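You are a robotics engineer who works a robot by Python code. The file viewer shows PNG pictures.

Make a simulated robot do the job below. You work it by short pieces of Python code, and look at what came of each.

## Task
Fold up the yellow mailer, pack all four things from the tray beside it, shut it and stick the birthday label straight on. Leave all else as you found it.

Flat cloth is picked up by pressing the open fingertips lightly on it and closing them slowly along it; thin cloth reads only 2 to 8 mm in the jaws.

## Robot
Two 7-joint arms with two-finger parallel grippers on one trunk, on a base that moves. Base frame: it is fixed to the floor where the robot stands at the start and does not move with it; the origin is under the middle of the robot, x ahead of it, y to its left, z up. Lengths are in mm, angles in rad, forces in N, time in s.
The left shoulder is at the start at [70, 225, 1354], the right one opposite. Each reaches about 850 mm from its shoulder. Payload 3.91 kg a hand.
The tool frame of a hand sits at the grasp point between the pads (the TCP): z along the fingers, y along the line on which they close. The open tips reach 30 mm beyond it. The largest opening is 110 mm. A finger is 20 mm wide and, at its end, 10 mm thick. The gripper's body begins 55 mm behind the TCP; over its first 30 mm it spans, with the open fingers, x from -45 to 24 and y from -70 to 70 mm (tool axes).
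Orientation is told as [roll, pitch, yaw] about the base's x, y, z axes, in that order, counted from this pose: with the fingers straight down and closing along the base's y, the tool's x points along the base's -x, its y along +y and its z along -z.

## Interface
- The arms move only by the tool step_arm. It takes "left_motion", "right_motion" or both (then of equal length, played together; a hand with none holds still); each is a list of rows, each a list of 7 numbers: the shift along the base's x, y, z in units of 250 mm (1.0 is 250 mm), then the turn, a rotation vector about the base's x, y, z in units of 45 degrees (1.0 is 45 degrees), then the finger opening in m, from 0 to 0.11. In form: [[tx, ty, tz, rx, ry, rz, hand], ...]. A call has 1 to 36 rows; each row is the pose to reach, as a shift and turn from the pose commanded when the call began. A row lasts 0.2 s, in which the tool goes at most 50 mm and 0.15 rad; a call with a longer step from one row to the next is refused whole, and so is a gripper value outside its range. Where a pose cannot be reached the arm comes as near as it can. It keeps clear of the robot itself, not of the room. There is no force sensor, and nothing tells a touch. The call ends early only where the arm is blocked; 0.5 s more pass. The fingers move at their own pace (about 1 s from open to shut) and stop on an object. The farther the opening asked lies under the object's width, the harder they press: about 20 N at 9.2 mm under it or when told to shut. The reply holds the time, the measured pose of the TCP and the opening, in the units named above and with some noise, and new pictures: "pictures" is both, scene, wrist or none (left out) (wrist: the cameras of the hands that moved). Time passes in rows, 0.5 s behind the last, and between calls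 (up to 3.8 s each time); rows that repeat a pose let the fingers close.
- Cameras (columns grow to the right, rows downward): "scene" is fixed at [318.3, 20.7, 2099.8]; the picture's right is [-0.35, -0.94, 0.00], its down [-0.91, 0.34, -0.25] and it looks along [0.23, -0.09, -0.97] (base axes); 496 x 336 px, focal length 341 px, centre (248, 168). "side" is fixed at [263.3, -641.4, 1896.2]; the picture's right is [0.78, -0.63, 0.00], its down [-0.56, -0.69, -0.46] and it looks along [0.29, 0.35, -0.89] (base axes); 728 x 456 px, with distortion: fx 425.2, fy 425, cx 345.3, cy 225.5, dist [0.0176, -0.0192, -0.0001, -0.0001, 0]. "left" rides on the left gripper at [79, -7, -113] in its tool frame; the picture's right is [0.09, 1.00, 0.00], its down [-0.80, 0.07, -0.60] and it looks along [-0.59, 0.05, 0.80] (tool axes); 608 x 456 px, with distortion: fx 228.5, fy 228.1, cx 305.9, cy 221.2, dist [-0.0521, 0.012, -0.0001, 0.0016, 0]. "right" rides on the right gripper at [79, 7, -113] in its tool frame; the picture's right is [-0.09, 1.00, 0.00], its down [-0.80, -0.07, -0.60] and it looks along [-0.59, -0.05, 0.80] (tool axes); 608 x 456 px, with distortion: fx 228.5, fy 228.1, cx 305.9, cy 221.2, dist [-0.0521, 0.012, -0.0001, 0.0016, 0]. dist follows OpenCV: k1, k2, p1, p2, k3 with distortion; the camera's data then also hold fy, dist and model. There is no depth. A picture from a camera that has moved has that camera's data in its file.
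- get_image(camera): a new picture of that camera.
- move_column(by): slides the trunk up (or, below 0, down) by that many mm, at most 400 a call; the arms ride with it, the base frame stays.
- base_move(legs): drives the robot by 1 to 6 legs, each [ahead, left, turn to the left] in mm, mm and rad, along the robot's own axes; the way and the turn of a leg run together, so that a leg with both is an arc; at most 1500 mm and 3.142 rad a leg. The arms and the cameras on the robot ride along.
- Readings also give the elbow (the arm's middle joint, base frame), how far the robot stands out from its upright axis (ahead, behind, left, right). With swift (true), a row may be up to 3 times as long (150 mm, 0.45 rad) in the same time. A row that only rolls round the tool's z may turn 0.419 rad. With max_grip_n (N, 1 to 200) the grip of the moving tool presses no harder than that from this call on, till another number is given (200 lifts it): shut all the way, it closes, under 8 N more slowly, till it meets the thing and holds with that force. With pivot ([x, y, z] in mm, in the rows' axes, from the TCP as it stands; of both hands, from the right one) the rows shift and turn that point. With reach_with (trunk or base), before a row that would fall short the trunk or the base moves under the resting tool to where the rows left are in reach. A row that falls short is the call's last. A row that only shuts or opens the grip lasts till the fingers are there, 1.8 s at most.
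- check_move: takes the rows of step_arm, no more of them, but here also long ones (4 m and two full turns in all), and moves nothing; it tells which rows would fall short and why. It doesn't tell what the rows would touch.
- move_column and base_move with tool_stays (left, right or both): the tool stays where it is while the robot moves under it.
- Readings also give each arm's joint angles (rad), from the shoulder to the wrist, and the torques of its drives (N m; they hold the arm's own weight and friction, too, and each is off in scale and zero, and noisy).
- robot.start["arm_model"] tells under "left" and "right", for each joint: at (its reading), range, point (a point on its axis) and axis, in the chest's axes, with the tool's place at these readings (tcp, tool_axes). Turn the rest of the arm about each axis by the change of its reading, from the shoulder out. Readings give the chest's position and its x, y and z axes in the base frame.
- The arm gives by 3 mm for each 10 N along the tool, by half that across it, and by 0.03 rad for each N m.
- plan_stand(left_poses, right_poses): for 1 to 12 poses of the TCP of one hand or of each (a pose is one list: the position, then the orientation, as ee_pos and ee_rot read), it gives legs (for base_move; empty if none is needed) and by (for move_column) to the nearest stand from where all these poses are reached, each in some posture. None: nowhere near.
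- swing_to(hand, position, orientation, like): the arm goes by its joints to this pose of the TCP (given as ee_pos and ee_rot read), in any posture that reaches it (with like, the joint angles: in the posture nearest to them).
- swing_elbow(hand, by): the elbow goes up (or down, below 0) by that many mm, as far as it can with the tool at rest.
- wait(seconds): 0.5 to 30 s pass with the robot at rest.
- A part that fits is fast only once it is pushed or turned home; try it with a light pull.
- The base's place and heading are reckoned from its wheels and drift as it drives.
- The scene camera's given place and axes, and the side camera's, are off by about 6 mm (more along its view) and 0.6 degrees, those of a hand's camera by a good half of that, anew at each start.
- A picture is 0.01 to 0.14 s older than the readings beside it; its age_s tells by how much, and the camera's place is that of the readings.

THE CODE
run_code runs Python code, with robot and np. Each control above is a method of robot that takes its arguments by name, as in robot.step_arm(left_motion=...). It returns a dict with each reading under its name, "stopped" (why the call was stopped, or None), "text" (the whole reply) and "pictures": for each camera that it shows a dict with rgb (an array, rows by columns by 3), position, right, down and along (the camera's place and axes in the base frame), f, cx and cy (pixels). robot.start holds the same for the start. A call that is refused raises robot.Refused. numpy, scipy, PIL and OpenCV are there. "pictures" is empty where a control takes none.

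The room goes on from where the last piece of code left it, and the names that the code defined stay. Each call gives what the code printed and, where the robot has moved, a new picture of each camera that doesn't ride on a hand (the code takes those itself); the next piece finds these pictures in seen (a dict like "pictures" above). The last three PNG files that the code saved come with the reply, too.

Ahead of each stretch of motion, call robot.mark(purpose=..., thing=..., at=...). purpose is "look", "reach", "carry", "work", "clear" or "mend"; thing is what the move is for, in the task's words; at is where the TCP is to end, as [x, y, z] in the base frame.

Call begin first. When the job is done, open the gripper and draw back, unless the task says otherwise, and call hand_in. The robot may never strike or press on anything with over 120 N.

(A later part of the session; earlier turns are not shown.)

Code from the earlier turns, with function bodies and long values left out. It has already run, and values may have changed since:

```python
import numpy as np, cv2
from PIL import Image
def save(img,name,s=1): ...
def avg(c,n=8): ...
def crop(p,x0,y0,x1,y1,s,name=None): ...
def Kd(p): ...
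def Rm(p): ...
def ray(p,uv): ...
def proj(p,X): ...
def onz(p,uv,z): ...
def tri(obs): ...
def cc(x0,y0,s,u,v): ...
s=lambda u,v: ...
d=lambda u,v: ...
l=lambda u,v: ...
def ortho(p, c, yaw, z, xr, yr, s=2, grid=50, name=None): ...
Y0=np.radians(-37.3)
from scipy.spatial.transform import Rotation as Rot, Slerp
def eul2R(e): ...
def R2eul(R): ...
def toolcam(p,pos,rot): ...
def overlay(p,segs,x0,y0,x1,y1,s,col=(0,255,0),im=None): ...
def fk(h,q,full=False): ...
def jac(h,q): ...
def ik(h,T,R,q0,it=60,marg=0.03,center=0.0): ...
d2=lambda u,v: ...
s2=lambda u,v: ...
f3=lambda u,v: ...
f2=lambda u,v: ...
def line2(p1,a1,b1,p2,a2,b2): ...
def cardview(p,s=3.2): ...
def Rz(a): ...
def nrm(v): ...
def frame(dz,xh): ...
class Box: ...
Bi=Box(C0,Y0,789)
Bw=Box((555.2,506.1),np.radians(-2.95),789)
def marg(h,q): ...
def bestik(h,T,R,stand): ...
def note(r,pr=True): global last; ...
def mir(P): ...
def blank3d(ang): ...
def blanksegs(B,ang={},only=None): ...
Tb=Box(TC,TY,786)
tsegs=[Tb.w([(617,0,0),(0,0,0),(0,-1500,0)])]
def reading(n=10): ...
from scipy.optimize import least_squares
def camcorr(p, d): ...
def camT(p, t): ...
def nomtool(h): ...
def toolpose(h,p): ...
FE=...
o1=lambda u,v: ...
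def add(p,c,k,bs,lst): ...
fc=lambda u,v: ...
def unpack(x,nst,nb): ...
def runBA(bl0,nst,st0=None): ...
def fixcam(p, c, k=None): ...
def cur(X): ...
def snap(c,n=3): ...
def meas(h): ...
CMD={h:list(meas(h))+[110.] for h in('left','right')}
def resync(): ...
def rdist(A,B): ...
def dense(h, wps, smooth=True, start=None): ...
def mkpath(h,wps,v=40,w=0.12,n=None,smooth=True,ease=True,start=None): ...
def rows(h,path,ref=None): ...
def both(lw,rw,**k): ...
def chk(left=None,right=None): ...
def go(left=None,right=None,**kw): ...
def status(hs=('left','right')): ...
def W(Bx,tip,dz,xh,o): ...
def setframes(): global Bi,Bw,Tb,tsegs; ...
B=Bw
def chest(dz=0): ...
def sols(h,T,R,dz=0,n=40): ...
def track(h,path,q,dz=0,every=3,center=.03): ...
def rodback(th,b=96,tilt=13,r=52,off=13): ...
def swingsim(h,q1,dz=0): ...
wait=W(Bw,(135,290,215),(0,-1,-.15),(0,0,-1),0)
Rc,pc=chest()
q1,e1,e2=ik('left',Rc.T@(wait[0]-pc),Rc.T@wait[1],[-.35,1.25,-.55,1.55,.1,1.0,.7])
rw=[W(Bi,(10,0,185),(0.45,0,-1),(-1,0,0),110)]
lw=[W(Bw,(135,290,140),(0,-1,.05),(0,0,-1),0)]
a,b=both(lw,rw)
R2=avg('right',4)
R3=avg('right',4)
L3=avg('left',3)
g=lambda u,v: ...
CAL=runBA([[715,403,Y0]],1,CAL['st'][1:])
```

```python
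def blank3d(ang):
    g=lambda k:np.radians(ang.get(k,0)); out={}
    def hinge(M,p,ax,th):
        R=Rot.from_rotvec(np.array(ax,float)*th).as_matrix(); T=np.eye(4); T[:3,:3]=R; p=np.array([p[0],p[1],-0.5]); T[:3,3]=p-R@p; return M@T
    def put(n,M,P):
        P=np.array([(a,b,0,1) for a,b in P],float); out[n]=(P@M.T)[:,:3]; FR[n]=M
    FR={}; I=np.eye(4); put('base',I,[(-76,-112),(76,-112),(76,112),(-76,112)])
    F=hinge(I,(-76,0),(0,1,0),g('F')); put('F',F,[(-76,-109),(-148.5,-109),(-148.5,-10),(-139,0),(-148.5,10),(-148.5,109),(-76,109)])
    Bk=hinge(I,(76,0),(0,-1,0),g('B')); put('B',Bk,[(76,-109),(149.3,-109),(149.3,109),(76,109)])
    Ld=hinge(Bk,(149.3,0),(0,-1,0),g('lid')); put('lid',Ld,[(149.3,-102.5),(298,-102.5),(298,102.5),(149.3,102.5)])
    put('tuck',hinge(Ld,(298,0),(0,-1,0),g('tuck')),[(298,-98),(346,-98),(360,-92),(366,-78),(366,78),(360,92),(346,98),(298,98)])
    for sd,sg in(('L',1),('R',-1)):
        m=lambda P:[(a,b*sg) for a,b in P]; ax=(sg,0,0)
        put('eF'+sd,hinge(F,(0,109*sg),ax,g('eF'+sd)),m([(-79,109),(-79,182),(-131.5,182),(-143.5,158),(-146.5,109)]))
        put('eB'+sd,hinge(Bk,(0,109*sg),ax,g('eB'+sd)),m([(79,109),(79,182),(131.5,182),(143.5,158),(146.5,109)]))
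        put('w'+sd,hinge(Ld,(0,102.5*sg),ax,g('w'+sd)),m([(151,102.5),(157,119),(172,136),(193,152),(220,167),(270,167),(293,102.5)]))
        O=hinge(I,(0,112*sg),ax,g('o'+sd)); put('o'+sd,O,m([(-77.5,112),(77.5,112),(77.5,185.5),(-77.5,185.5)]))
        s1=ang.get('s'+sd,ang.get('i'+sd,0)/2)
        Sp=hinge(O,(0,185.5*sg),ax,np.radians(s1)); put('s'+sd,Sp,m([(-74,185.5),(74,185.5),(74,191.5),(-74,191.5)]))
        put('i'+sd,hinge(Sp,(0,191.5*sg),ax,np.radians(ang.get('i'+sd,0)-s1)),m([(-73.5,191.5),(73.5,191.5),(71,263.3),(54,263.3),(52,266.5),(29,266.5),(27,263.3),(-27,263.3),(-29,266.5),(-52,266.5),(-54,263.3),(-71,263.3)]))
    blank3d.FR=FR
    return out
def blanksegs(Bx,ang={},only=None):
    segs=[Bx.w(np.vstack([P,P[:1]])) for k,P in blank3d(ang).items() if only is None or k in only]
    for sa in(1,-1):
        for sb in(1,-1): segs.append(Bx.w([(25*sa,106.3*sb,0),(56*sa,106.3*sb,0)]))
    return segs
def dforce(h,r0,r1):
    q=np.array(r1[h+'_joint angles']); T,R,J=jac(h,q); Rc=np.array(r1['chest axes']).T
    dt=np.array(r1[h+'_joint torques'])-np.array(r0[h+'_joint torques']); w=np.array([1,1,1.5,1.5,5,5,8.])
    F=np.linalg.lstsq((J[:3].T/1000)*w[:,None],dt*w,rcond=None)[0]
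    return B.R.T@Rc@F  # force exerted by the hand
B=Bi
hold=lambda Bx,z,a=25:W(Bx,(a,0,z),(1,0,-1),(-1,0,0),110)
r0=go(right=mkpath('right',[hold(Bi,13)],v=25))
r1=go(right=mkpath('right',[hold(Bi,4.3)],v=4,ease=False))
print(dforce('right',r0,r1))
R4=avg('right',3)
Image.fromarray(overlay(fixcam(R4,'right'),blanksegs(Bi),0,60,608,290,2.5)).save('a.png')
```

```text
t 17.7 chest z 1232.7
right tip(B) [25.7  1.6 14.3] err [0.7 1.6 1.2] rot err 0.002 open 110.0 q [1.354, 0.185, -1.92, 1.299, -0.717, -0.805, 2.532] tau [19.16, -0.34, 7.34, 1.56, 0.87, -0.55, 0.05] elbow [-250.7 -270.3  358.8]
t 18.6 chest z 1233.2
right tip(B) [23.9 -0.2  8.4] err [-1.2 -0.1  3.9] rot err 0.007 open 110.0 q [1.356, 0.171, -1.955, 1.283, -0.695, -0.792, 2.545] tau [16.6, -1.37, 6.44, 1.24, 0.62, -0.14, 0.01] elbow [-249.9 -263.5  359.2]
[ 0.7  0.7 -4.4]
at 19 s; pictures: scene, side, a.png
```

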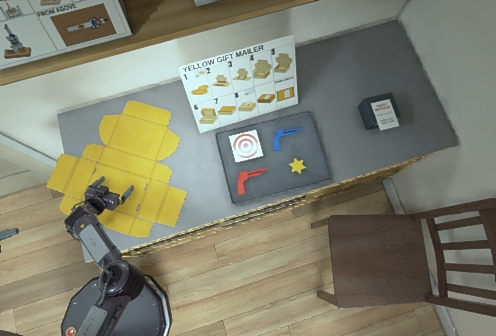

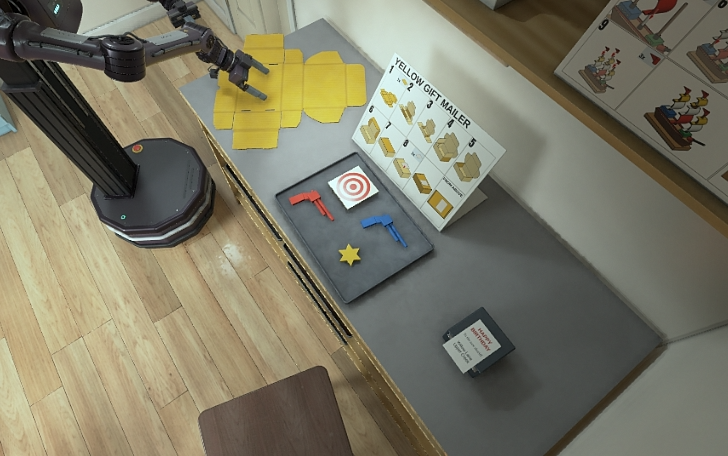

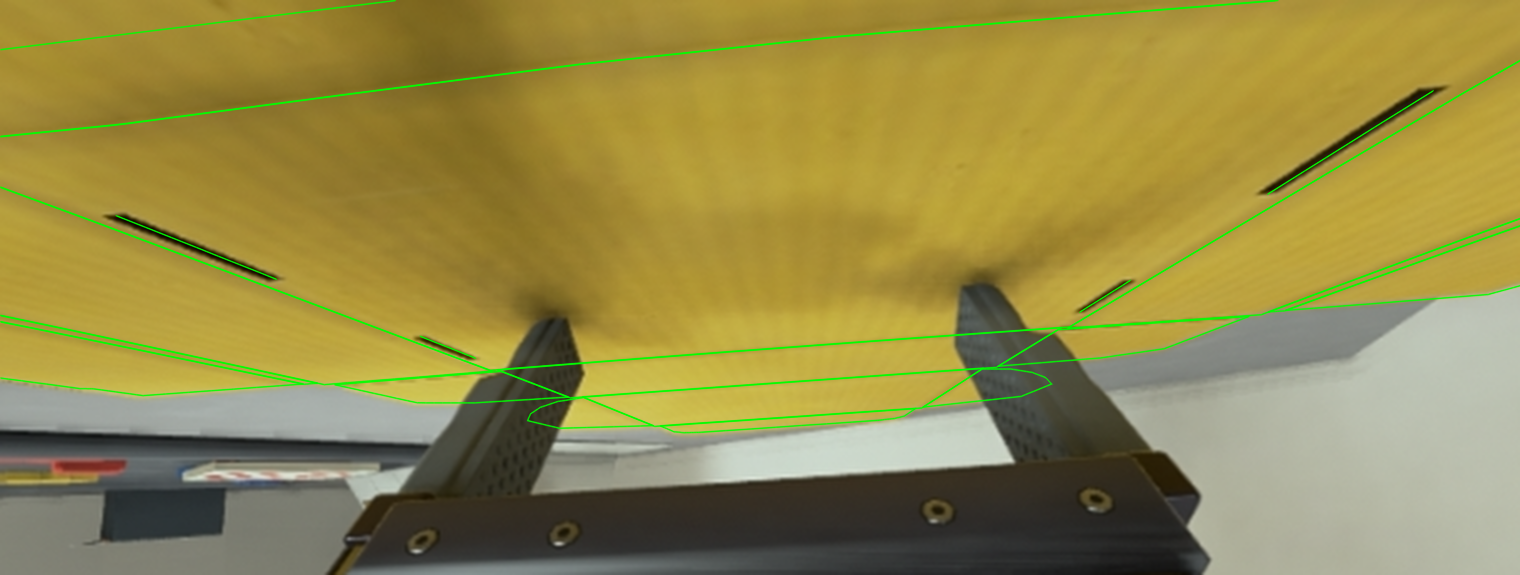

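```python
B=Bw
p=mkpath('right',[hold(Bw,3.8)],v=18,w=.06); print(len(p)); chk(right=p)
robot.mark(purpose='carry',thing='yellow mailer blank',at=p[-1][0].tolist())
r2=go(right=p)
R5=avg('right',3); L5=avg('left',3); S5=avg('scene',4); D5=avg('side',4)
Image.fromarray(overlay(fixcam(R5,'right'),blanksegs(Bw),0,60,608,290,2.5)).save('a.png')
Image.fromarray(overlay(fixcam(L5,'left'),blanksegs(Bw)+tsegs,0,0,608,290,2.5)).save('b.png')
Image.fromarray(np.hstack([overlay(fixcam(S5,'scene'),blanksegs(Bw)+tsegs,20,130,180,300,5),overlay(fixcam(D5,'side'),blanksegs(Bw)+tsegs,140,0,320,170,5)])).save('c.png')
```

```text
13
every row is in reach
t 21.6 chest z 1235.5
right tip(B) [24.8  0.5  6.9] err [-0.4  0.5  2.9] rot err 0.009 open 110.0 q [1.353, 0.675, -2.239, 2.061, 0.052, -0.831, 1.641] tau [10.54, -0.06, 4.51, 4.43, 0.72, 0.15, 0.09] elbow [-292.7 -249.3  365.9]
at 22 s; pictures: scene, side, a.png, b.png, c.png
```

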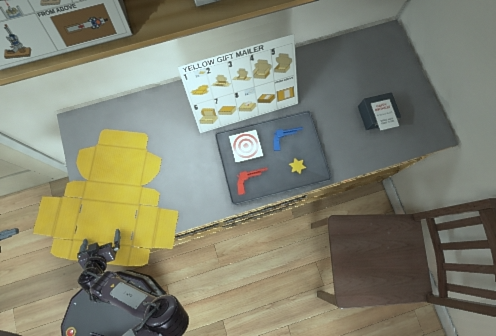

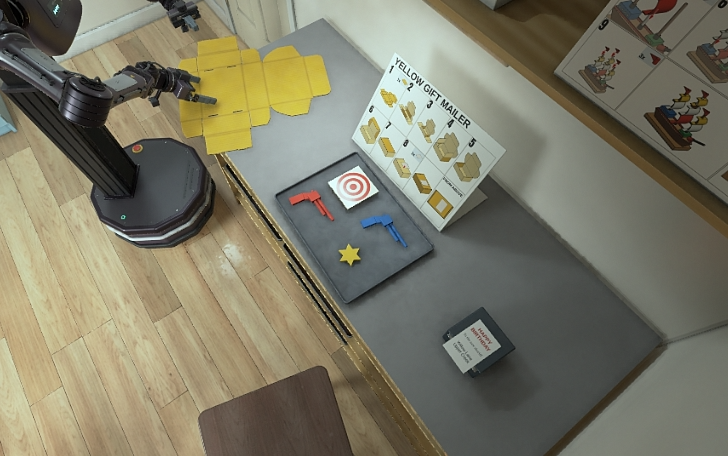

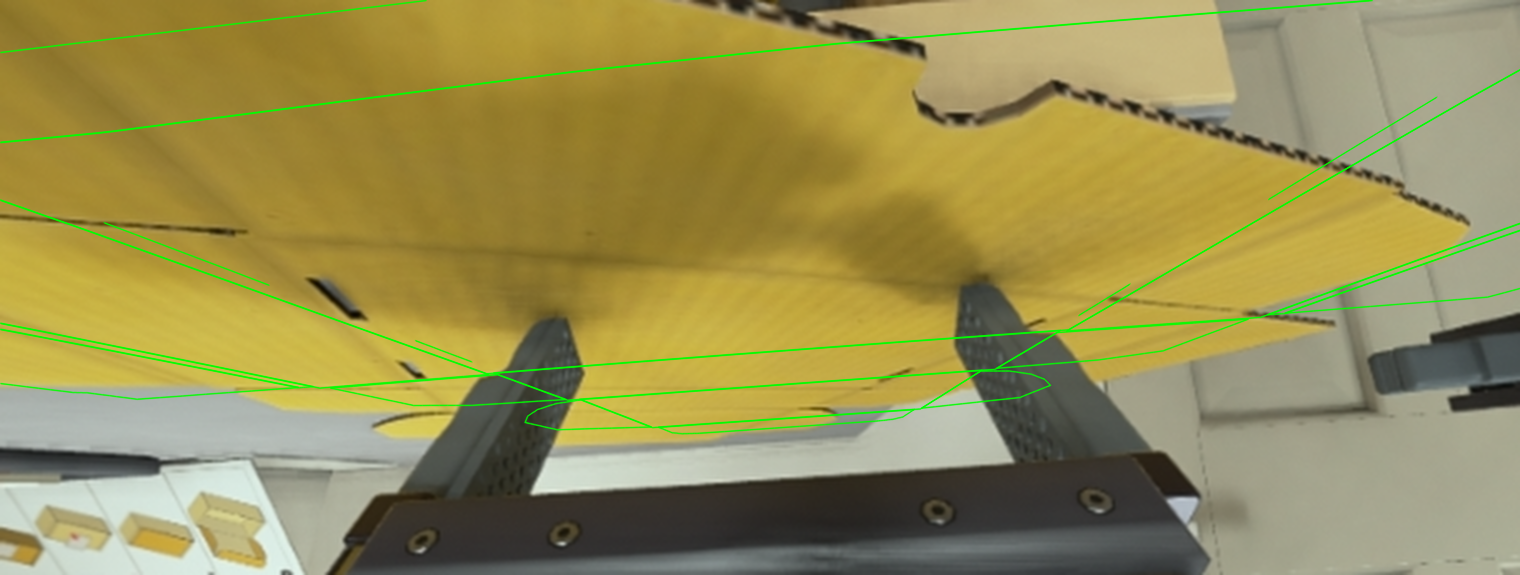

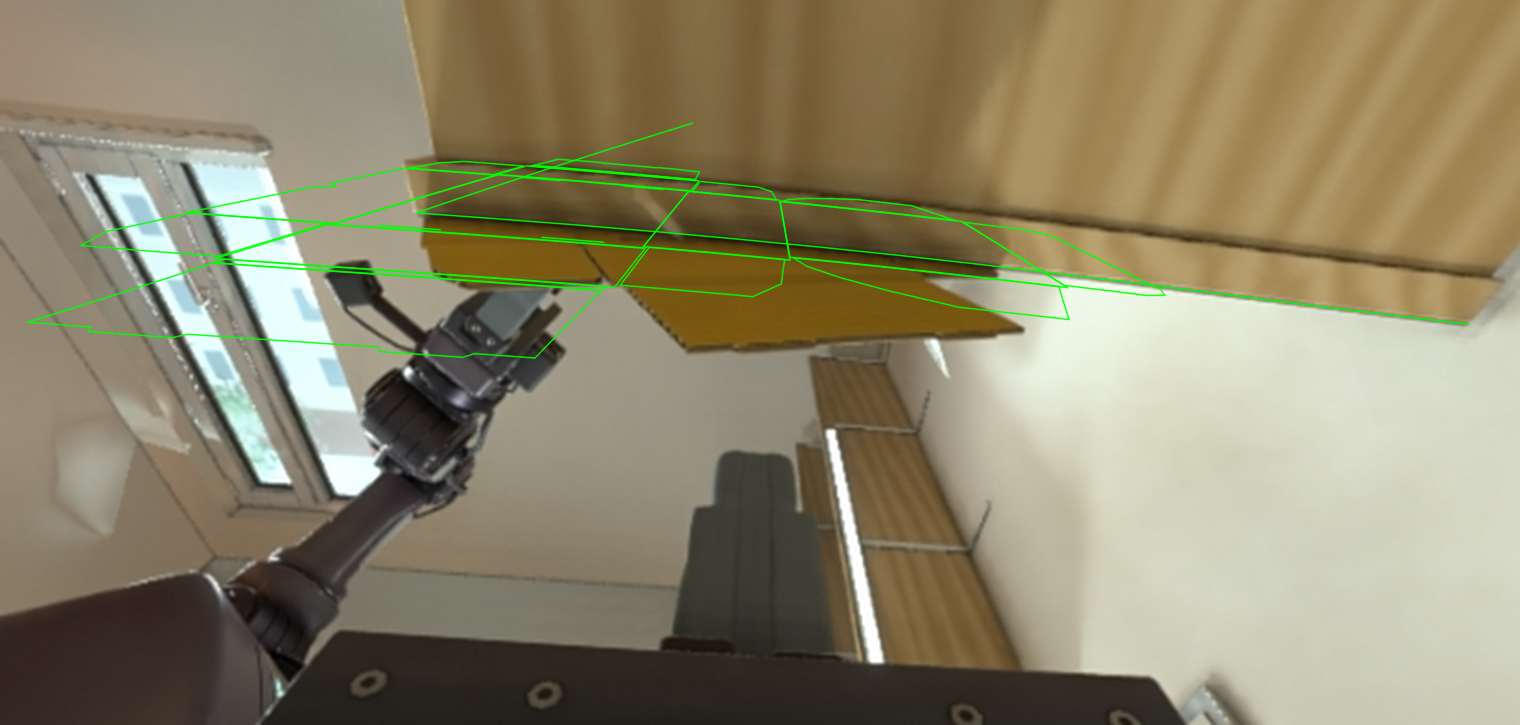

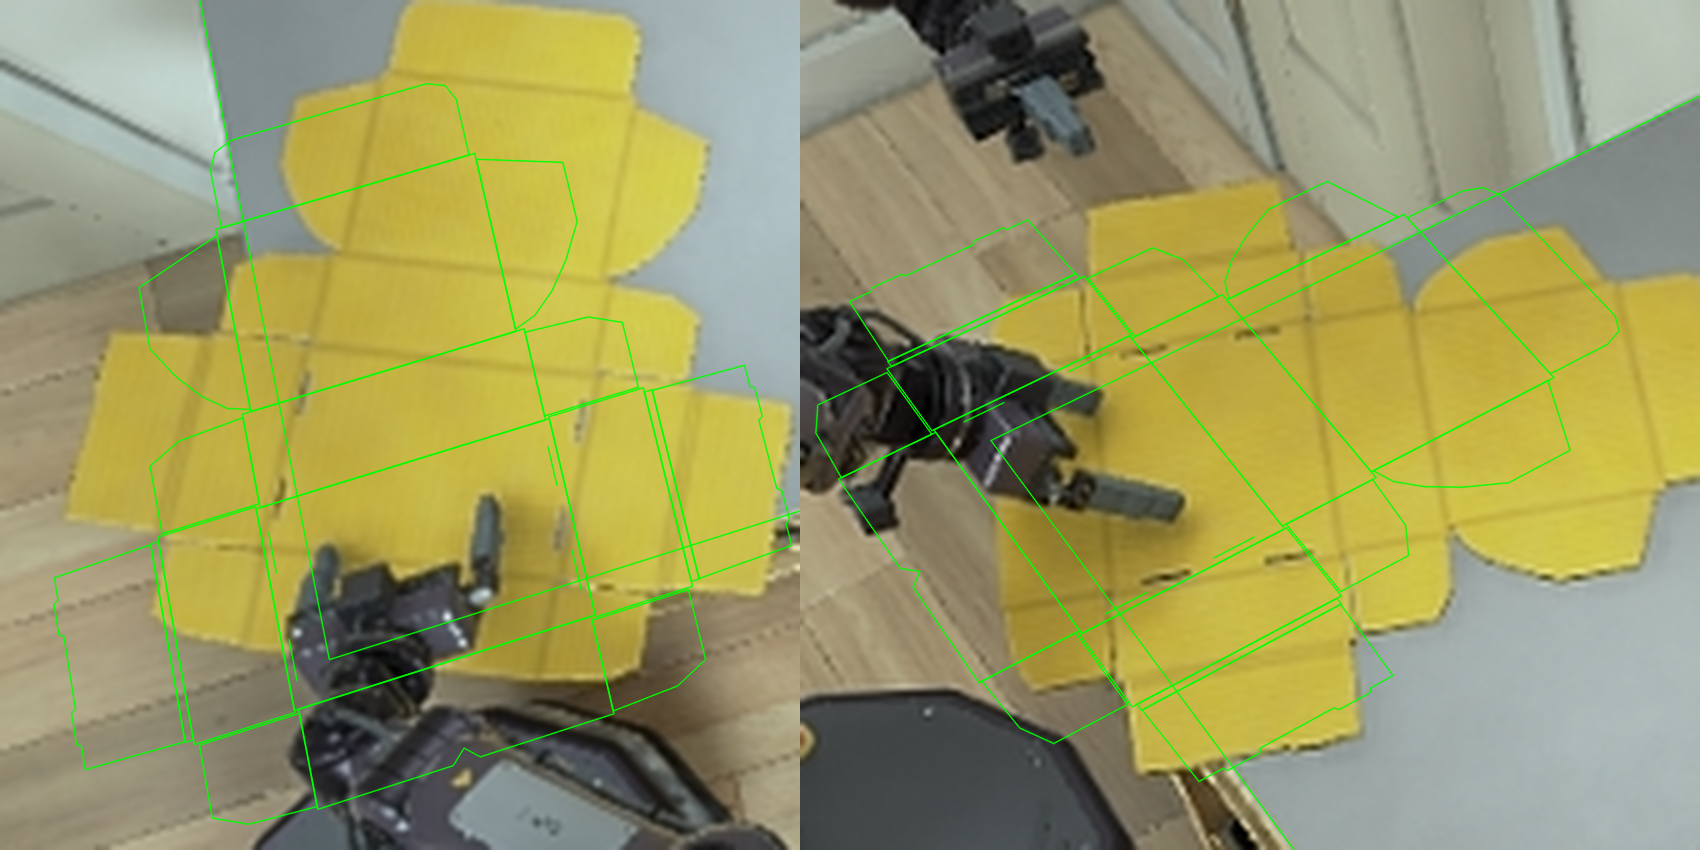

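```python
def fitbox(obs,B0,ang={},free=(),pose=True,freez=False,pr=True):
    # obs: (cam, panel, (a,b), uv) or (cam,panel,((a,b),(a,b)),uv) for a point on a line
    x0=np.r_[B0.c[:2],B0.yaw*200,B0.c[2],[ang.get(k,0) for k in free]]
    def mk(x):
        a=dict(ang); a.update(zip(free,x[4:]))
        return (Box(x[:2],x[2]/200,x[3] if freez else B0.c[2]) if pose else B0),a
    def res(x):
        Bx,a=mk(x); blank3d(a); FR=blank3d.FR; r=[]
        for p,pan,ab,uv in obs:
            ab=np.array(ab,float); pt=lambda v:Bx.w((FR[pan]@np.r_[v[0],v[1],v[2] if len(v)>2 else 0,1])[:3])
            if ab.ndim==1: r+=list(proj(p,pt(ab))-uv)
            else:
                n=nrm(np.cross(pt(ab[0])-p['position'],pt(ab[1])-p['position'])); r+=[ray(p,uv)@n*p['f'],0]
        return np.r_[r,(x-x0)*1e-3]
    so=least_squares(res,x0,loss='soft_l1'); Bx,a=mk(so.x); r=res(so.x)[:2*len(obs)].reshape(-1,2)
    if pr: print('c',Bx.c,'yaw %.2f'%np.degrees(Bx.yaw),'in Tb',Tb.l(Bx.c),'%.2f'%np.degrees(Bx.yaw-Tb.yaw),{k:round(float(v),1) for k,v in a.items()},'res',np.abs(r).max(1).round(1))
    return Bx,a
r5=fixcam(R5,'right'); s5=fixcam(S5,'scene'); d5=fixcam(D5,'side'); l5=fixcam(L5,'left')
g=lambda u,v:cc(0,60,2.5,u,v); gs=lambda u,v:cc(20,130,5,u,v); gd=lambda u,v:cc(140,0,5,u-800,v); gl=lambda u,v:cc(0,0,2.5,u,v)
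ob=[(r5,'base',(-55.7,-106.3),g(313,279)),(r5,'base',(-24.5,-106.3),g(359,318)),(r5,'base',(-78,-110),g(243,233)),(r5,'base',(-78,110),g(1110,298)),(r5,'F',(-148.5,10),g(1058,92)),(r5,'iL',(-71,263.3),g(1335,324)),
(s5,'iL',(-71,263.3),gs(67,516)),(s5,'iL',(71,263.3),gs(112,332)),(s5,'iR',(71,-263.3),gs(790,406)),(s5,'iR',(-71,-263.3),gs(762,596)),(d5,'iL',(-71,263.3),gd(1088,210)),(d5,'iL',(71,263.3),gd(1280,180)),(d5,'iR',(71,-263.3),gd(1360,735)),(d5,'iR',(-71,-263.3),gd(1139,772)),(l5,'iL',(-71,263.3),gl(688,352)),(l5,'iL',(71,263.3),gl(1025,332))]
B1,_=fitbox(ob,Bw,free=('oL',)); print(Bw.l(B1.c),[Bw.l(B1.w(p)) for p in[(-71,263,0),(71,263,0)]])
```

```text
c [266.6 652.6 802.8] yaw 48.45 in Tb [-230.2   71.3    2.5] 51.57 {'oL': 146.1} res [214.8 233.8 218.1 246.  207.6 317.7 109.9 130.   83.7  43.3 107.  131.9  64.1  31.  270.8 427.9]
[-278.2  153.3    0. ] [array([-528.3,  261.2,    0. ]), array([-440.1,  372.4,    0. ])]
at 22 s; pictures: none, as the robot has not moved
```

```python
B1,_=fitbox(ob[6:],Bw); B1,_=fitbox(ob,B1,free=('oL',)); print(Bw.l(B1.c),[Bw.l(B1.w(p)) for p in[(-71,263,0),(71,263,0)]])
```

```text
c [605.9 459.1 802.8] yaw -26.91 in Tb [ 119.2 -103.4    2.5] -23.78 {} res [0.3 0.4 0.5 0.2 0.5 0.3 0.4 0.7 0.8 1.3]
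c [604.5 458.8 802.8] yaw -27.15 in Tb [ 117.8 -103.8    2.5] -24.03 {'oL': 0.2} res [1.  1.6 1.7 1.8 3.4 2.8 0.2 0.5 0.7 0.5 0.5 0.3 0.8 1.4 0.6 0.7]
[ 69.8 -21.8   0. ] [array([112.1, 247.4,   0. ]), array([241.8, 189.5,   0. ])]
at 22 s; pictures: none, as the robot has not moved
```

```python
dz=(np.sin(np.radians(10)),-np.cos(np.radians(10)),0)
pin=lambda Bx,back,o:W(Bx,np.array((40,222,-0.8))-back*np.array(dz),dz,(1,0,0),o)
a=mkpath('left',[pin(B1,65,30),pin(B1,0,30)],v=30,w=.14)
st_=list(a[-1]); a2=a+[pin(B1,0,0)]*4
dr=mkpath('left',[pin(Bw,0,0)],v=22,w=.06,start=a2[-1])
chk(left=a2+dr); track('left',a2+dr,last['left_joint angles'],every=6)
robot.mark(purpose='mend',thing='left side wall of the mailer (the blank slipped under the fingertips)',at=a[-1][0].tolist())
b=[tuple(CMD['right'])]*(len(a)-3)+mkpath('right',[hold(Bw,22)],v=8)
go(a,b)
L6=snap('left'); Image.fromarray(overlay(L6,blanksegs(B1)+tsegs,0,0,608,456,2)).save('a.png')
```

```text
every row is in reach
left 0 [-0.28, 1.08, -0.62, 1.37, 0.3, 1.19, 0.73] err 0.0 marg 0.82 elbow [-33.4 639.5 281.8] w5 [100.8 541.4  49.3] w6 [151.6 510.1   4. ]
left 6 [0.16, 0.98, -0.96, 1.02, 0.37, 1.39, 0.2] err 0.0 marg 0.62 elbow [ 12.  586.4 254.4] w5 [172.4 518.4  28. ] w6 [231.8 493.5 -10.4]
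left 12 [0.46, 0.92, -1.31, 0.92, 0.5, 1.36, -0.42] err 0.0 marg 0.65 elbow [ 47.7 547.4 255.9] w5 [204.8 473.3  29.1] w6 [265.7 441.5  -0.9]
left 18 [0.52, 0.88, -1.35, 1.03, 0.33, 1.21, -0.57] err 0.0 marg 0.80 elbow [ 55.9 534.1 255.5] w5 [199.5 418.4  37.2] w6 [250.  378.2  -0.8]
left 24 [0.12, 1.07, -1.16, 1.46, 0.47, 0.9, -0.7] err 0.0 marg 1.00 elbow [  8.5 605.2 272. ] w5 [ 82.7 460.7  37. ] w6 [126.  412.6  -0.8]
left 29 [-0.22, 1.09, -1.11, 1.68, 0.74, 0.72, -0.82] err 0.0 marg 0.73 elbow [-33.3 637.5 278.8] w5 [-41.3 488.3  35.2] w6 [  1.8 438.6  -0.8]
t 25.3 chest z 1234.4
left tip(B) [197.  162.5  -0.9] err [ 0.3 -2.3 -0.1] rot err 0.003 open 30.3 q [0.564, 0.867, -1.487, 0.99, 0.602, 1.194, -0.361] tau [15.42, 10.64, 4.72, 1.54, 1.39, -0.01, -0.05] elbow [ 59.  521.3 256.7]
right tip(B) [24.   0.4 24.4] err [-1.1  0.4  2.4] rot err 0.003 open 110.0 q [1.321, 0.731, -2.143, 2.107, -0.037, -0.843, 1.63] tau [12.48, -0.07, 6.7, 5.37, 1.3, -0.17, 0.09] elbow [-313.9 -252.1  366.2]
at 25 s; pictures: scene, side, a.png
```

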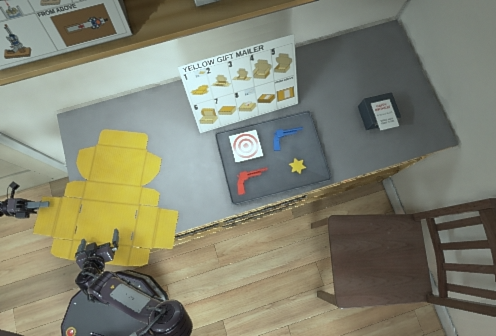

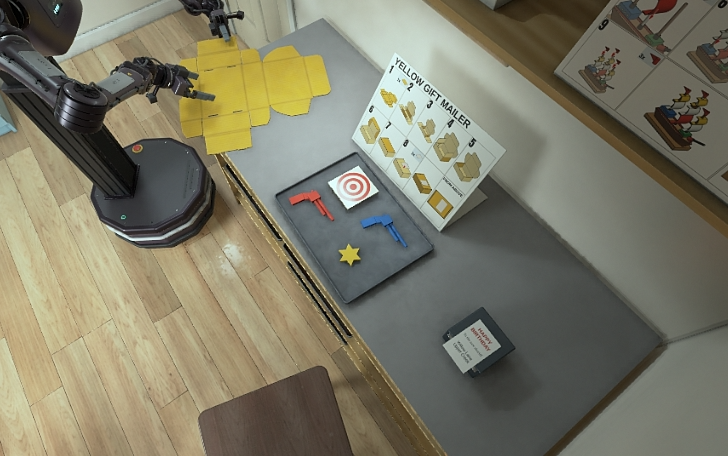

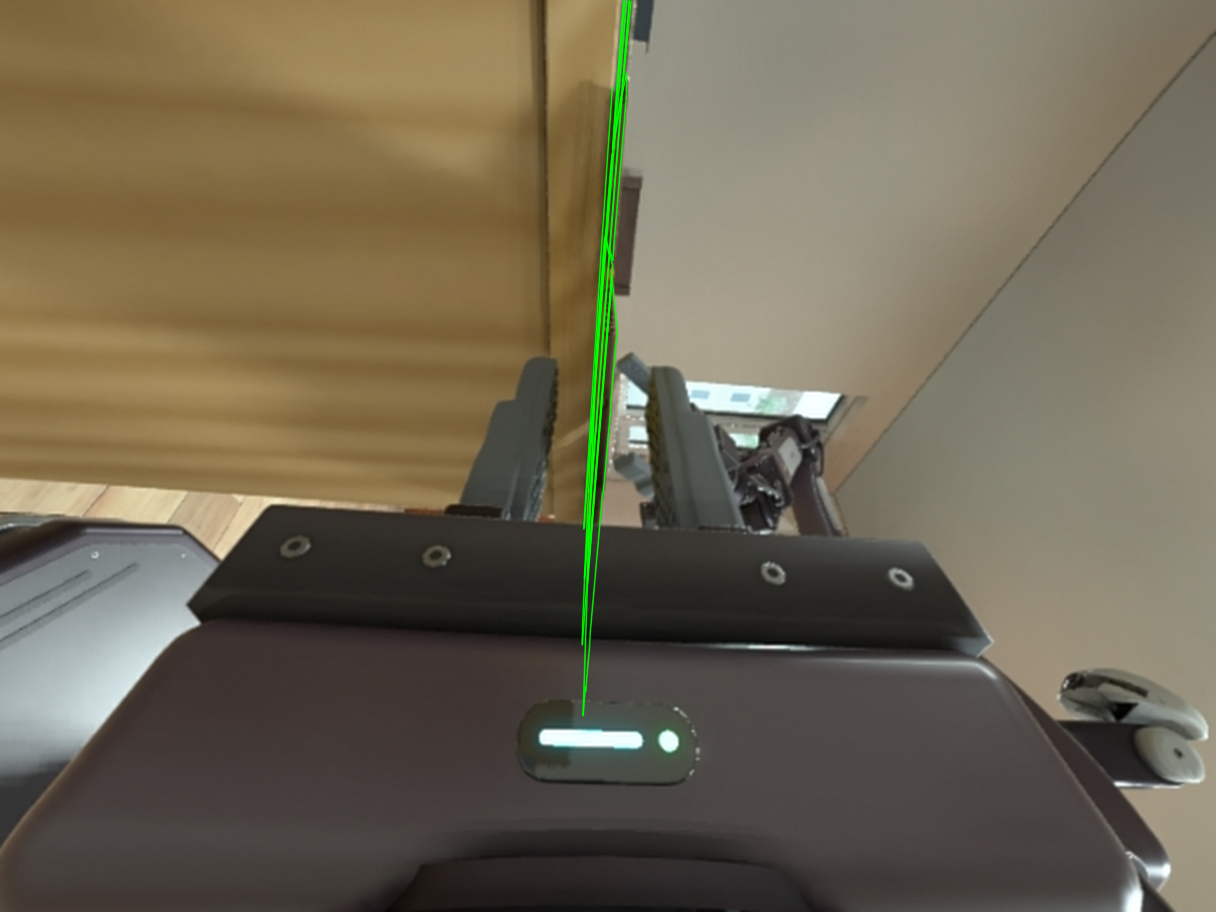

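```python
robot.mark(purpose='carry',thing='yellow mailer blank',at=dr[-1][0].tolist())
go(left=[pin(B1,0,0)]+[pin(B1,0,0)]+dr)
S5=snap('scene',4); D5=snap('side',4); R5=snap('right')
def views(Bx,ang={},name='c.png',S=None,D=None,only=None):
    S=S or snap('scene',4); D=D or snap('side',4); sg=blanksegs(Bx,ang,only) if Bx else []
    Image.fromarray(np.hstack([overlay(S,sg,0,130,170,310,5),overlay(D,sg,120,0,300,180,5)])).save(name); return S,D
views(Bw,S=S5,D=D5)
Image.fromarray(overlay(R5,blanksegs(Bw),0,0,608,290,2.5)).save('a.png')
```

```text
t 28.8 chest z 1232.3
left tip(B) [ 40.  221.2  -0.1] err [ 0.1 -0.7  0.8] rot err 0.005 open 2.4 q [0.159, 1.121, -1.635, 1.649, 1.03, 0.621, -0.661] tau [3.75, 12.12, 2.14, 3.27, 1.39, 0.26, 0.02] elbow [  8.3 613.1 284.9]
at 29 s; pictures: scene, side, c.png, a.png
```

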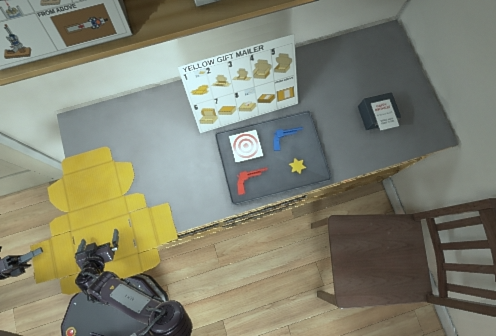

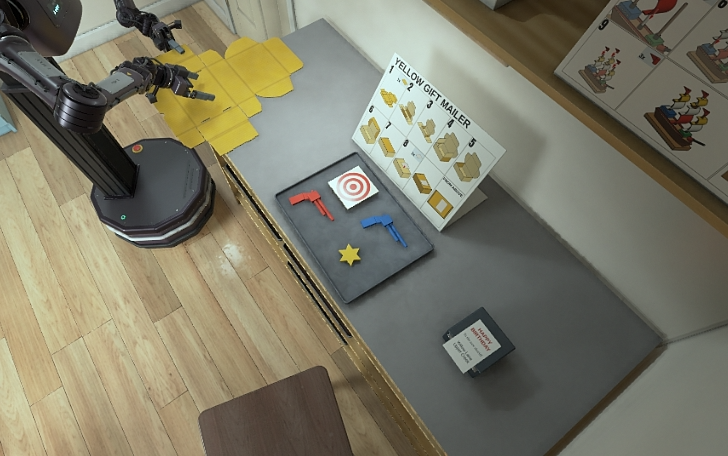

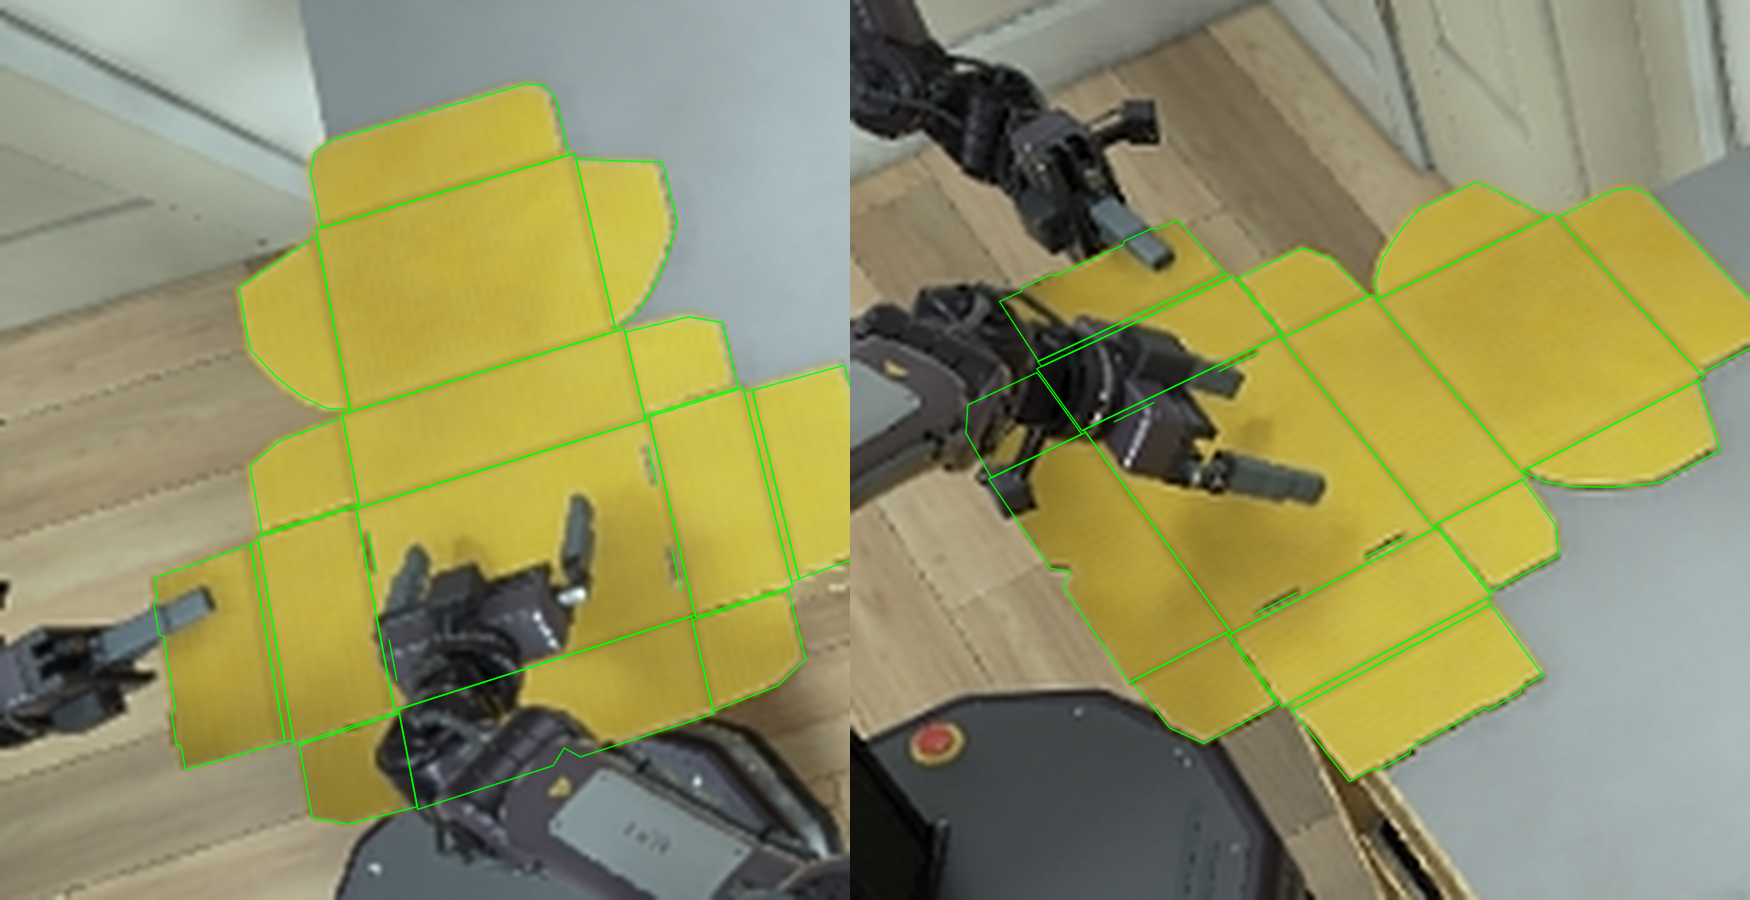

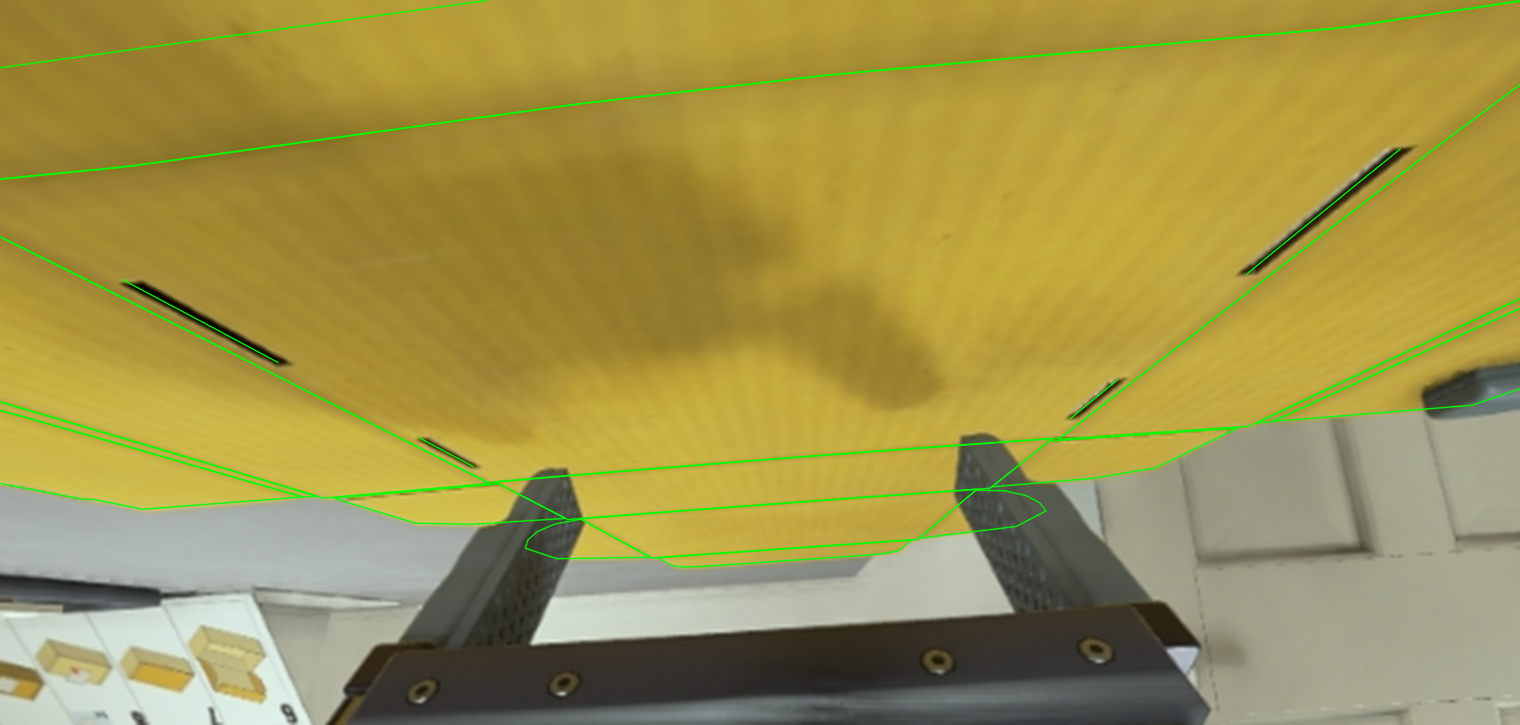

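```python
from matplotlib.path import Path as _P
```

```text
Traceback (most recent call last):
  File "code27", line 2, in <module>
    from matplotlib.path import Path as _P
ModuleNotFoundError: No module named 'matplotlib'
at 29 s; pictures: none, as the robot has not moved
```

```python
def bxp(x,y,z,st=7):
    ax=[np.linspace(a,b,max(2,int(np.ceil((b-a)/st))+1)) for a,b in(x,y,z)]
    G=np.stack(np.meshgrid(*ax,indexing='ij'),-1); m=np.zeros(G.shape[:3],bool); m[[0,-1]]=1; m[:,[0,-1]]=1; m[:,:,[0,-1]]=1
    return G[m]
def gripparts(o,h='left'):
    o=o/2; P={}
    fl=np.vstack([bxp((-10,10),(o,o+10),(0,30),4),bxp((-10,10),(o,o+17),(-45,0),4)]); ca=bxp((-13,13),(o-3,o+17),(-60,-42))
    P['fin+']=fl; P['fin-']=fl*[1,-1,1]; P['rail']=np.vstack([ca,ca*[1,-1,1],bxp((-20,20),(-62,62),(-72,-55))])
    P['body']=np.vstack([bxp((-27,27),(-47,47),(-115,-72)),bxp((-60,-25),(-22,22),(-115,-76))])
    sg=-7 if h=='left' else 7
    P['cam']=np.vstack([bxp((66,104),(sg-17,sg+17),(-142,-104)),bxp((30,70),(-8,8),(-145,-125))])
    th=np.linspace(0,2*np.pi,24); P['wrist']=np.array([(42*np.cos(t),42*np.sin(t),z) for t in th for z in np.arange(-230,-114,10)])
    return P
def polydist(X,P):
    n=nrm(np.cross(P[1]-P[0],P[-1]-P[0])); e1=nrm(P[1]-P[0]); e2=np.cross(n,e1)
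    Q=(P-P[0])@np.c_[e1,e2]; Y=(X-P[0])@np.c_[e1,e2]; hgt=np.abs((X-P[0])@n)
    ins=np.zeros(len(X),bool); dm=np.full(len(X),1e9)
    for a,b in zip(Q,np.roll(Q,-1,0)):
        t=np.clip((Y-a)@(b-a)/((b-a)@(b-a)),0,1); dm=np.minimum(dm,np.linalg.norm(Y-a-t[:,None]*(b-a),axis=1))
        if a[1]!=b[1]: ins^=((a[1]>Y[:,1])!=(b[1]>Y[:,1]))&(Y[:,0]<(b[0]-a[0])*(Y[:,1]-a[1])/(b[1]-a[1])+a[0])
    dm[ins]=0; return np.hypot(dm,hgt)
def clear(h,pose,ang,Bx=None,thr=10):
    Bx=Bx or B; T,R,o=pose; out={}; pan=blank3d(ang)
    for nm,Pp in gripparts(o,h).items():
        Xw=T+Pp@R.T; X=Bx.l(Xw)
        for k,P in pan.items():
            if np.linalg.norm(X.mean(0)-P.mean(0))>260: continue
            dd=polydist(X,P).min()
            if dd<thr: out[nm+':'+k]=round(float(dd))
        Xt=Tb.l(Xw); dv=np.c_[-Xt[:,0],Xt[:,1],Xt[:,2]]; dd=(np.linalg.norm(np.maximum(dv,0),axis=1)+np.minimum(dv.max(1),0)).min()
        if dd<thr: out[nm+':TABLE']=round(float(dd))
    return out
def clears(h,path,ang,every=2,thr=10,Bx=None):
    for i,p in enumerate(path):
        if i%every==0 or i==len(path)-1:
            c=clear(h,p,ang(i) if callable(ang) else ang,Bx,thr)
            if c: print(h,i,(Bx or B).l(p[0]+30*p[1][:,2]),c)
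def handgap(pl,pr):
    from scipy.spatial import cKDTree
    A=pl[0]+np.vstack(list(gripparts(pl[2],'left').values()))@pl[1].T; C=pr[0]+np.vstack(list(gripparts(pr[2],'right').values()))@pr[1].T
    return cKDTree(A).query(C)[0].min()
def rodback(th,b=95,tilt=13,r=52,off=12.5):
    th=np.radians(th); e=np.array([np.cos(th),0,np.sin(th)]); n=np.array([-np.sin(th),0,np.cos(th)]); t=np.radians(tilt)
    return np.array([76,b,0])+r*e-off*n, np.array([0,-np.cos(t),0])+np.sin(t)*n, -n
RB=lambda th,**k:W(Bw,*rodback(th,**k),0)
a=[pin(Bw,0,25)]*2
a+=mkpath('left',[pin(Bw,55,25),W(Bw,(115,275,-25),(0.05,-1,.1),(.7,0,-.7),10),RB(0,b=200,off=42),RB(0,off=22)],start=a[-1],v=35,w=.14)
print(len(a)); clears('left',a,{}); chk(left=a)
ths=np.linspace(0,120,21)[1:]; up=[RB(t) for t in ths]
clears('left',up,lambda i:{'B':ths[i]}); clears('right',[hold(Bw,7)]*len(up),lambda i:{'B':ths[i]}); print(min(handgap(p,hold(Bw,7)) for p in up))
chk(left=a[::3]+a[-1:]+up)
```

```text
21
every row is in reach
left 0 [129.  95.  -7.] {'fin+:B': 3, 'fin+:eBL': 5, 'fin-:B': 3, 'fin-:eBL': 5}
left 2 [129.3  95.    4.2] {'fin+:B': 3, 'fin+:eBL': 5, 'fin-:B': 3, 'fin-:eBL': 5}
left 4 [127.3  95.   15.2] {'fin+:B': 3, 'fin+:eBL': 5, 'fin-:B': 3, 'fin-:eBL': 5}
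left 6 [123.   95.   25.5] {'fin+:B': 3, 'fin+:eBL': 5, 'fin-:B': 3, 'fin-:eBL': 5}
left 8 [116.7  95.   34.7] {'fin+:B': 3, 'fin+:eBL': 6, 'fin-:B': 3, 'fin-:eBL': 6}
left 10 [108.6  95.   42.4] {'fin+:B': 3, 'fin+:eBL': 6, 'fin-:B': 3, 'fin-:eBL': 6}
left 12 [99.  95.  48.3] {'fin+:B': 3, 'fin+:eBL': 6, 'fin-:B': 3, 'fin-:eBL': 6}
left 14 [88.5 95.  52. ] {'fin+:B': 3, 'fin+:eBL': 6, 'fin-:B': 3, 'fin-:eBL': 6}
left 16 [77.4 95.  53.5] {'fin+:B': 3, 'fin+:eBL': 6, 'fin-:B': 3, 'fin-:eBL': 6}
left 18 [66.3 95.  52.6] {'fin+:B': 3, 'fin+:eBL': 6, 'fin-:B': 3, 'fin-:eBL': 6}
left 19 [60.8 95.  51.3] {'fin+:B': 4, 'fin+:eBL': 6, 'fin-:B': 4, 'fin-:eBL': 6}
right 0 [25. -0.  7.] {'fin+:base': 0, 'fin+:TABLE': 2, 'fin-:base': 0, 'fin-:TABLE': 2}
right 2 [25. -0.  7.] {'fin+:base': 0, 'fin+:TABLE': 2, 'fin-:base': 0, 'fin-:TABLE': 2}
right 4 [25. -0.  7.] {'fin+:base': 0, 'fin+:TABLE': 2, 'fin-:base': 0, 'fin-:TABLE': 2}
right 6 [25. -0.  7.] {'fin+:base': 0, 'fin+:TABLE': 2, 'fin-:base': 0, 'fin-:TABLE': 2}
right 8 [25. -0.  7.] {'fin+:base': 0, 'fin+:TABLE': 2, 'fin-:base': 0, 'fin-:TABLE': 2}
right 10 [25. -0.  7.] {'fin+:base': 0, 'fin+:TABLE': 2, 'fin-:base': 0, 'fin-:TABLE': 2}
right 12 [25. -0.  7.] {'fin+:base': 0, 'fin+:TABLE': 2, 'fin-:base': 0, 'fin-:TABLE': 2}
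right 14 [25. -0.  7.] {'fin+:base': 0, 'fin+:TABLE': 2, 'fin-:base': 0, 'fin-:TABLE': 2}
right 16 [25. -0.  7.] {'fin+:base': 0, 'fin+:TABLE': 2, 'fin-:base': 0, 'fin-:TABLE': 2}
right 18 [25. -0.  7.] {'fin+:base': 0, 'fin+:TABLE': 2, 'fin-:base': 0, 'fin-:TABLE': 2}
right 19 [25. -0.  7.] {'fin+:base': 0, 'fin+:TABLE': 2, 'fin-:base': 0, 'fin-:TABLE': 2, 'body:lid': 9}
47.34636290216204
every row is in reach
at 29 s; pictures: scene, side
```

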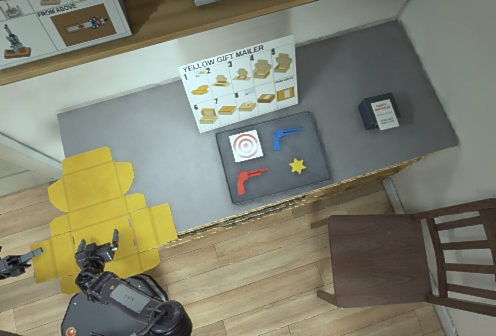

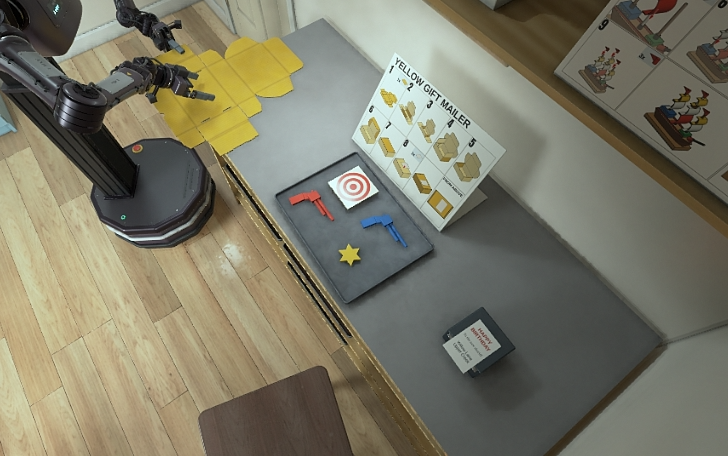

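```python
robot.mark(purpose='reach',thing='back wall of the mailer',at=a[-1][0].tolist())
b=mkpath('right',[hold(Bw,1.5)],v=7)
ra=go([tuple(CMD['left'])]*2+a,b)
robot.mark(purpose='work',thing='back wall of the mailer',at=RB(60)[0].tolist())
rb=go(left=up[:10]); status(['right']); print(dforce('left',ra,rb),dforce('right',ra,rb))
views(Bw,{'B':60})
L6=snap('left');R6=snap('right')
Image.fromarray(overlay(L6,blanksegs(Bw,{'B':60}),0,0,608,300,2.2)).save('a.png');Image.fromarray(overlay(R6,blanksegs(Bw,{'B':60}),0,0,608,300,2.2)).save('b.png')
```

```text
t 33.9 chest z 1232.8
left tip(B) [125.4  96.5 -22.3] err [-2.6  1.5 -0.4] rot err 0.006 open 0.0 q [0.241, 0.625, -1.194, 1.031, 0.674, 1.063, 1.004] tau [11.02, 6.57, 4.06, 3.34, 1.28, 0.13, -0.06] elbow [-11.  499.7 185. ]
right tip(B) [25.3  1.1  7.6] err [0.  1.  5.9] rot err 0.012 open 109.9 q [1.288, 0.71, -2.175, 2.063, 0.056, -0.829, 1.571] tau [9.55, 2.16, 2.38, 2.81, -0.01, -0.11, 0.1] elbow [-305.9 -250.5  354.9]
t 36.4 chest z 1232.6
left tip(B) [112.1  94.1  39. ] err [-0.8 -0.9  0.1] rot err 0.003 open 0.0 q [0.646, 0.895, -1.74, 1.356, 0.801, 0.853, 0.119] tau [14.89, 5.85, 5.01, 4.18, 1.64, 0.79, -0.08] elbow [ 68.9 527.2 269.4]
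t 36.4 chest z 1232.6
right tip(B) [23.4  1.7  8.1] err [-1.7  1.5  6.5] rot err 0.011 open 109.7 q [1.292, 0.714, -2.173, 2.068, 0.045, -0.824, 1.574] tau [10.24, 0.94, 4.43, 1.98, 0.44, -0.43, 0.29] elbow [-308.2 -248.3  356.2]
[-1.2 -0.8  3.7] [ 3.5 -0.7  0.3]
at 36 s; pictures: scene, side, c.png, a.png, b.png
```

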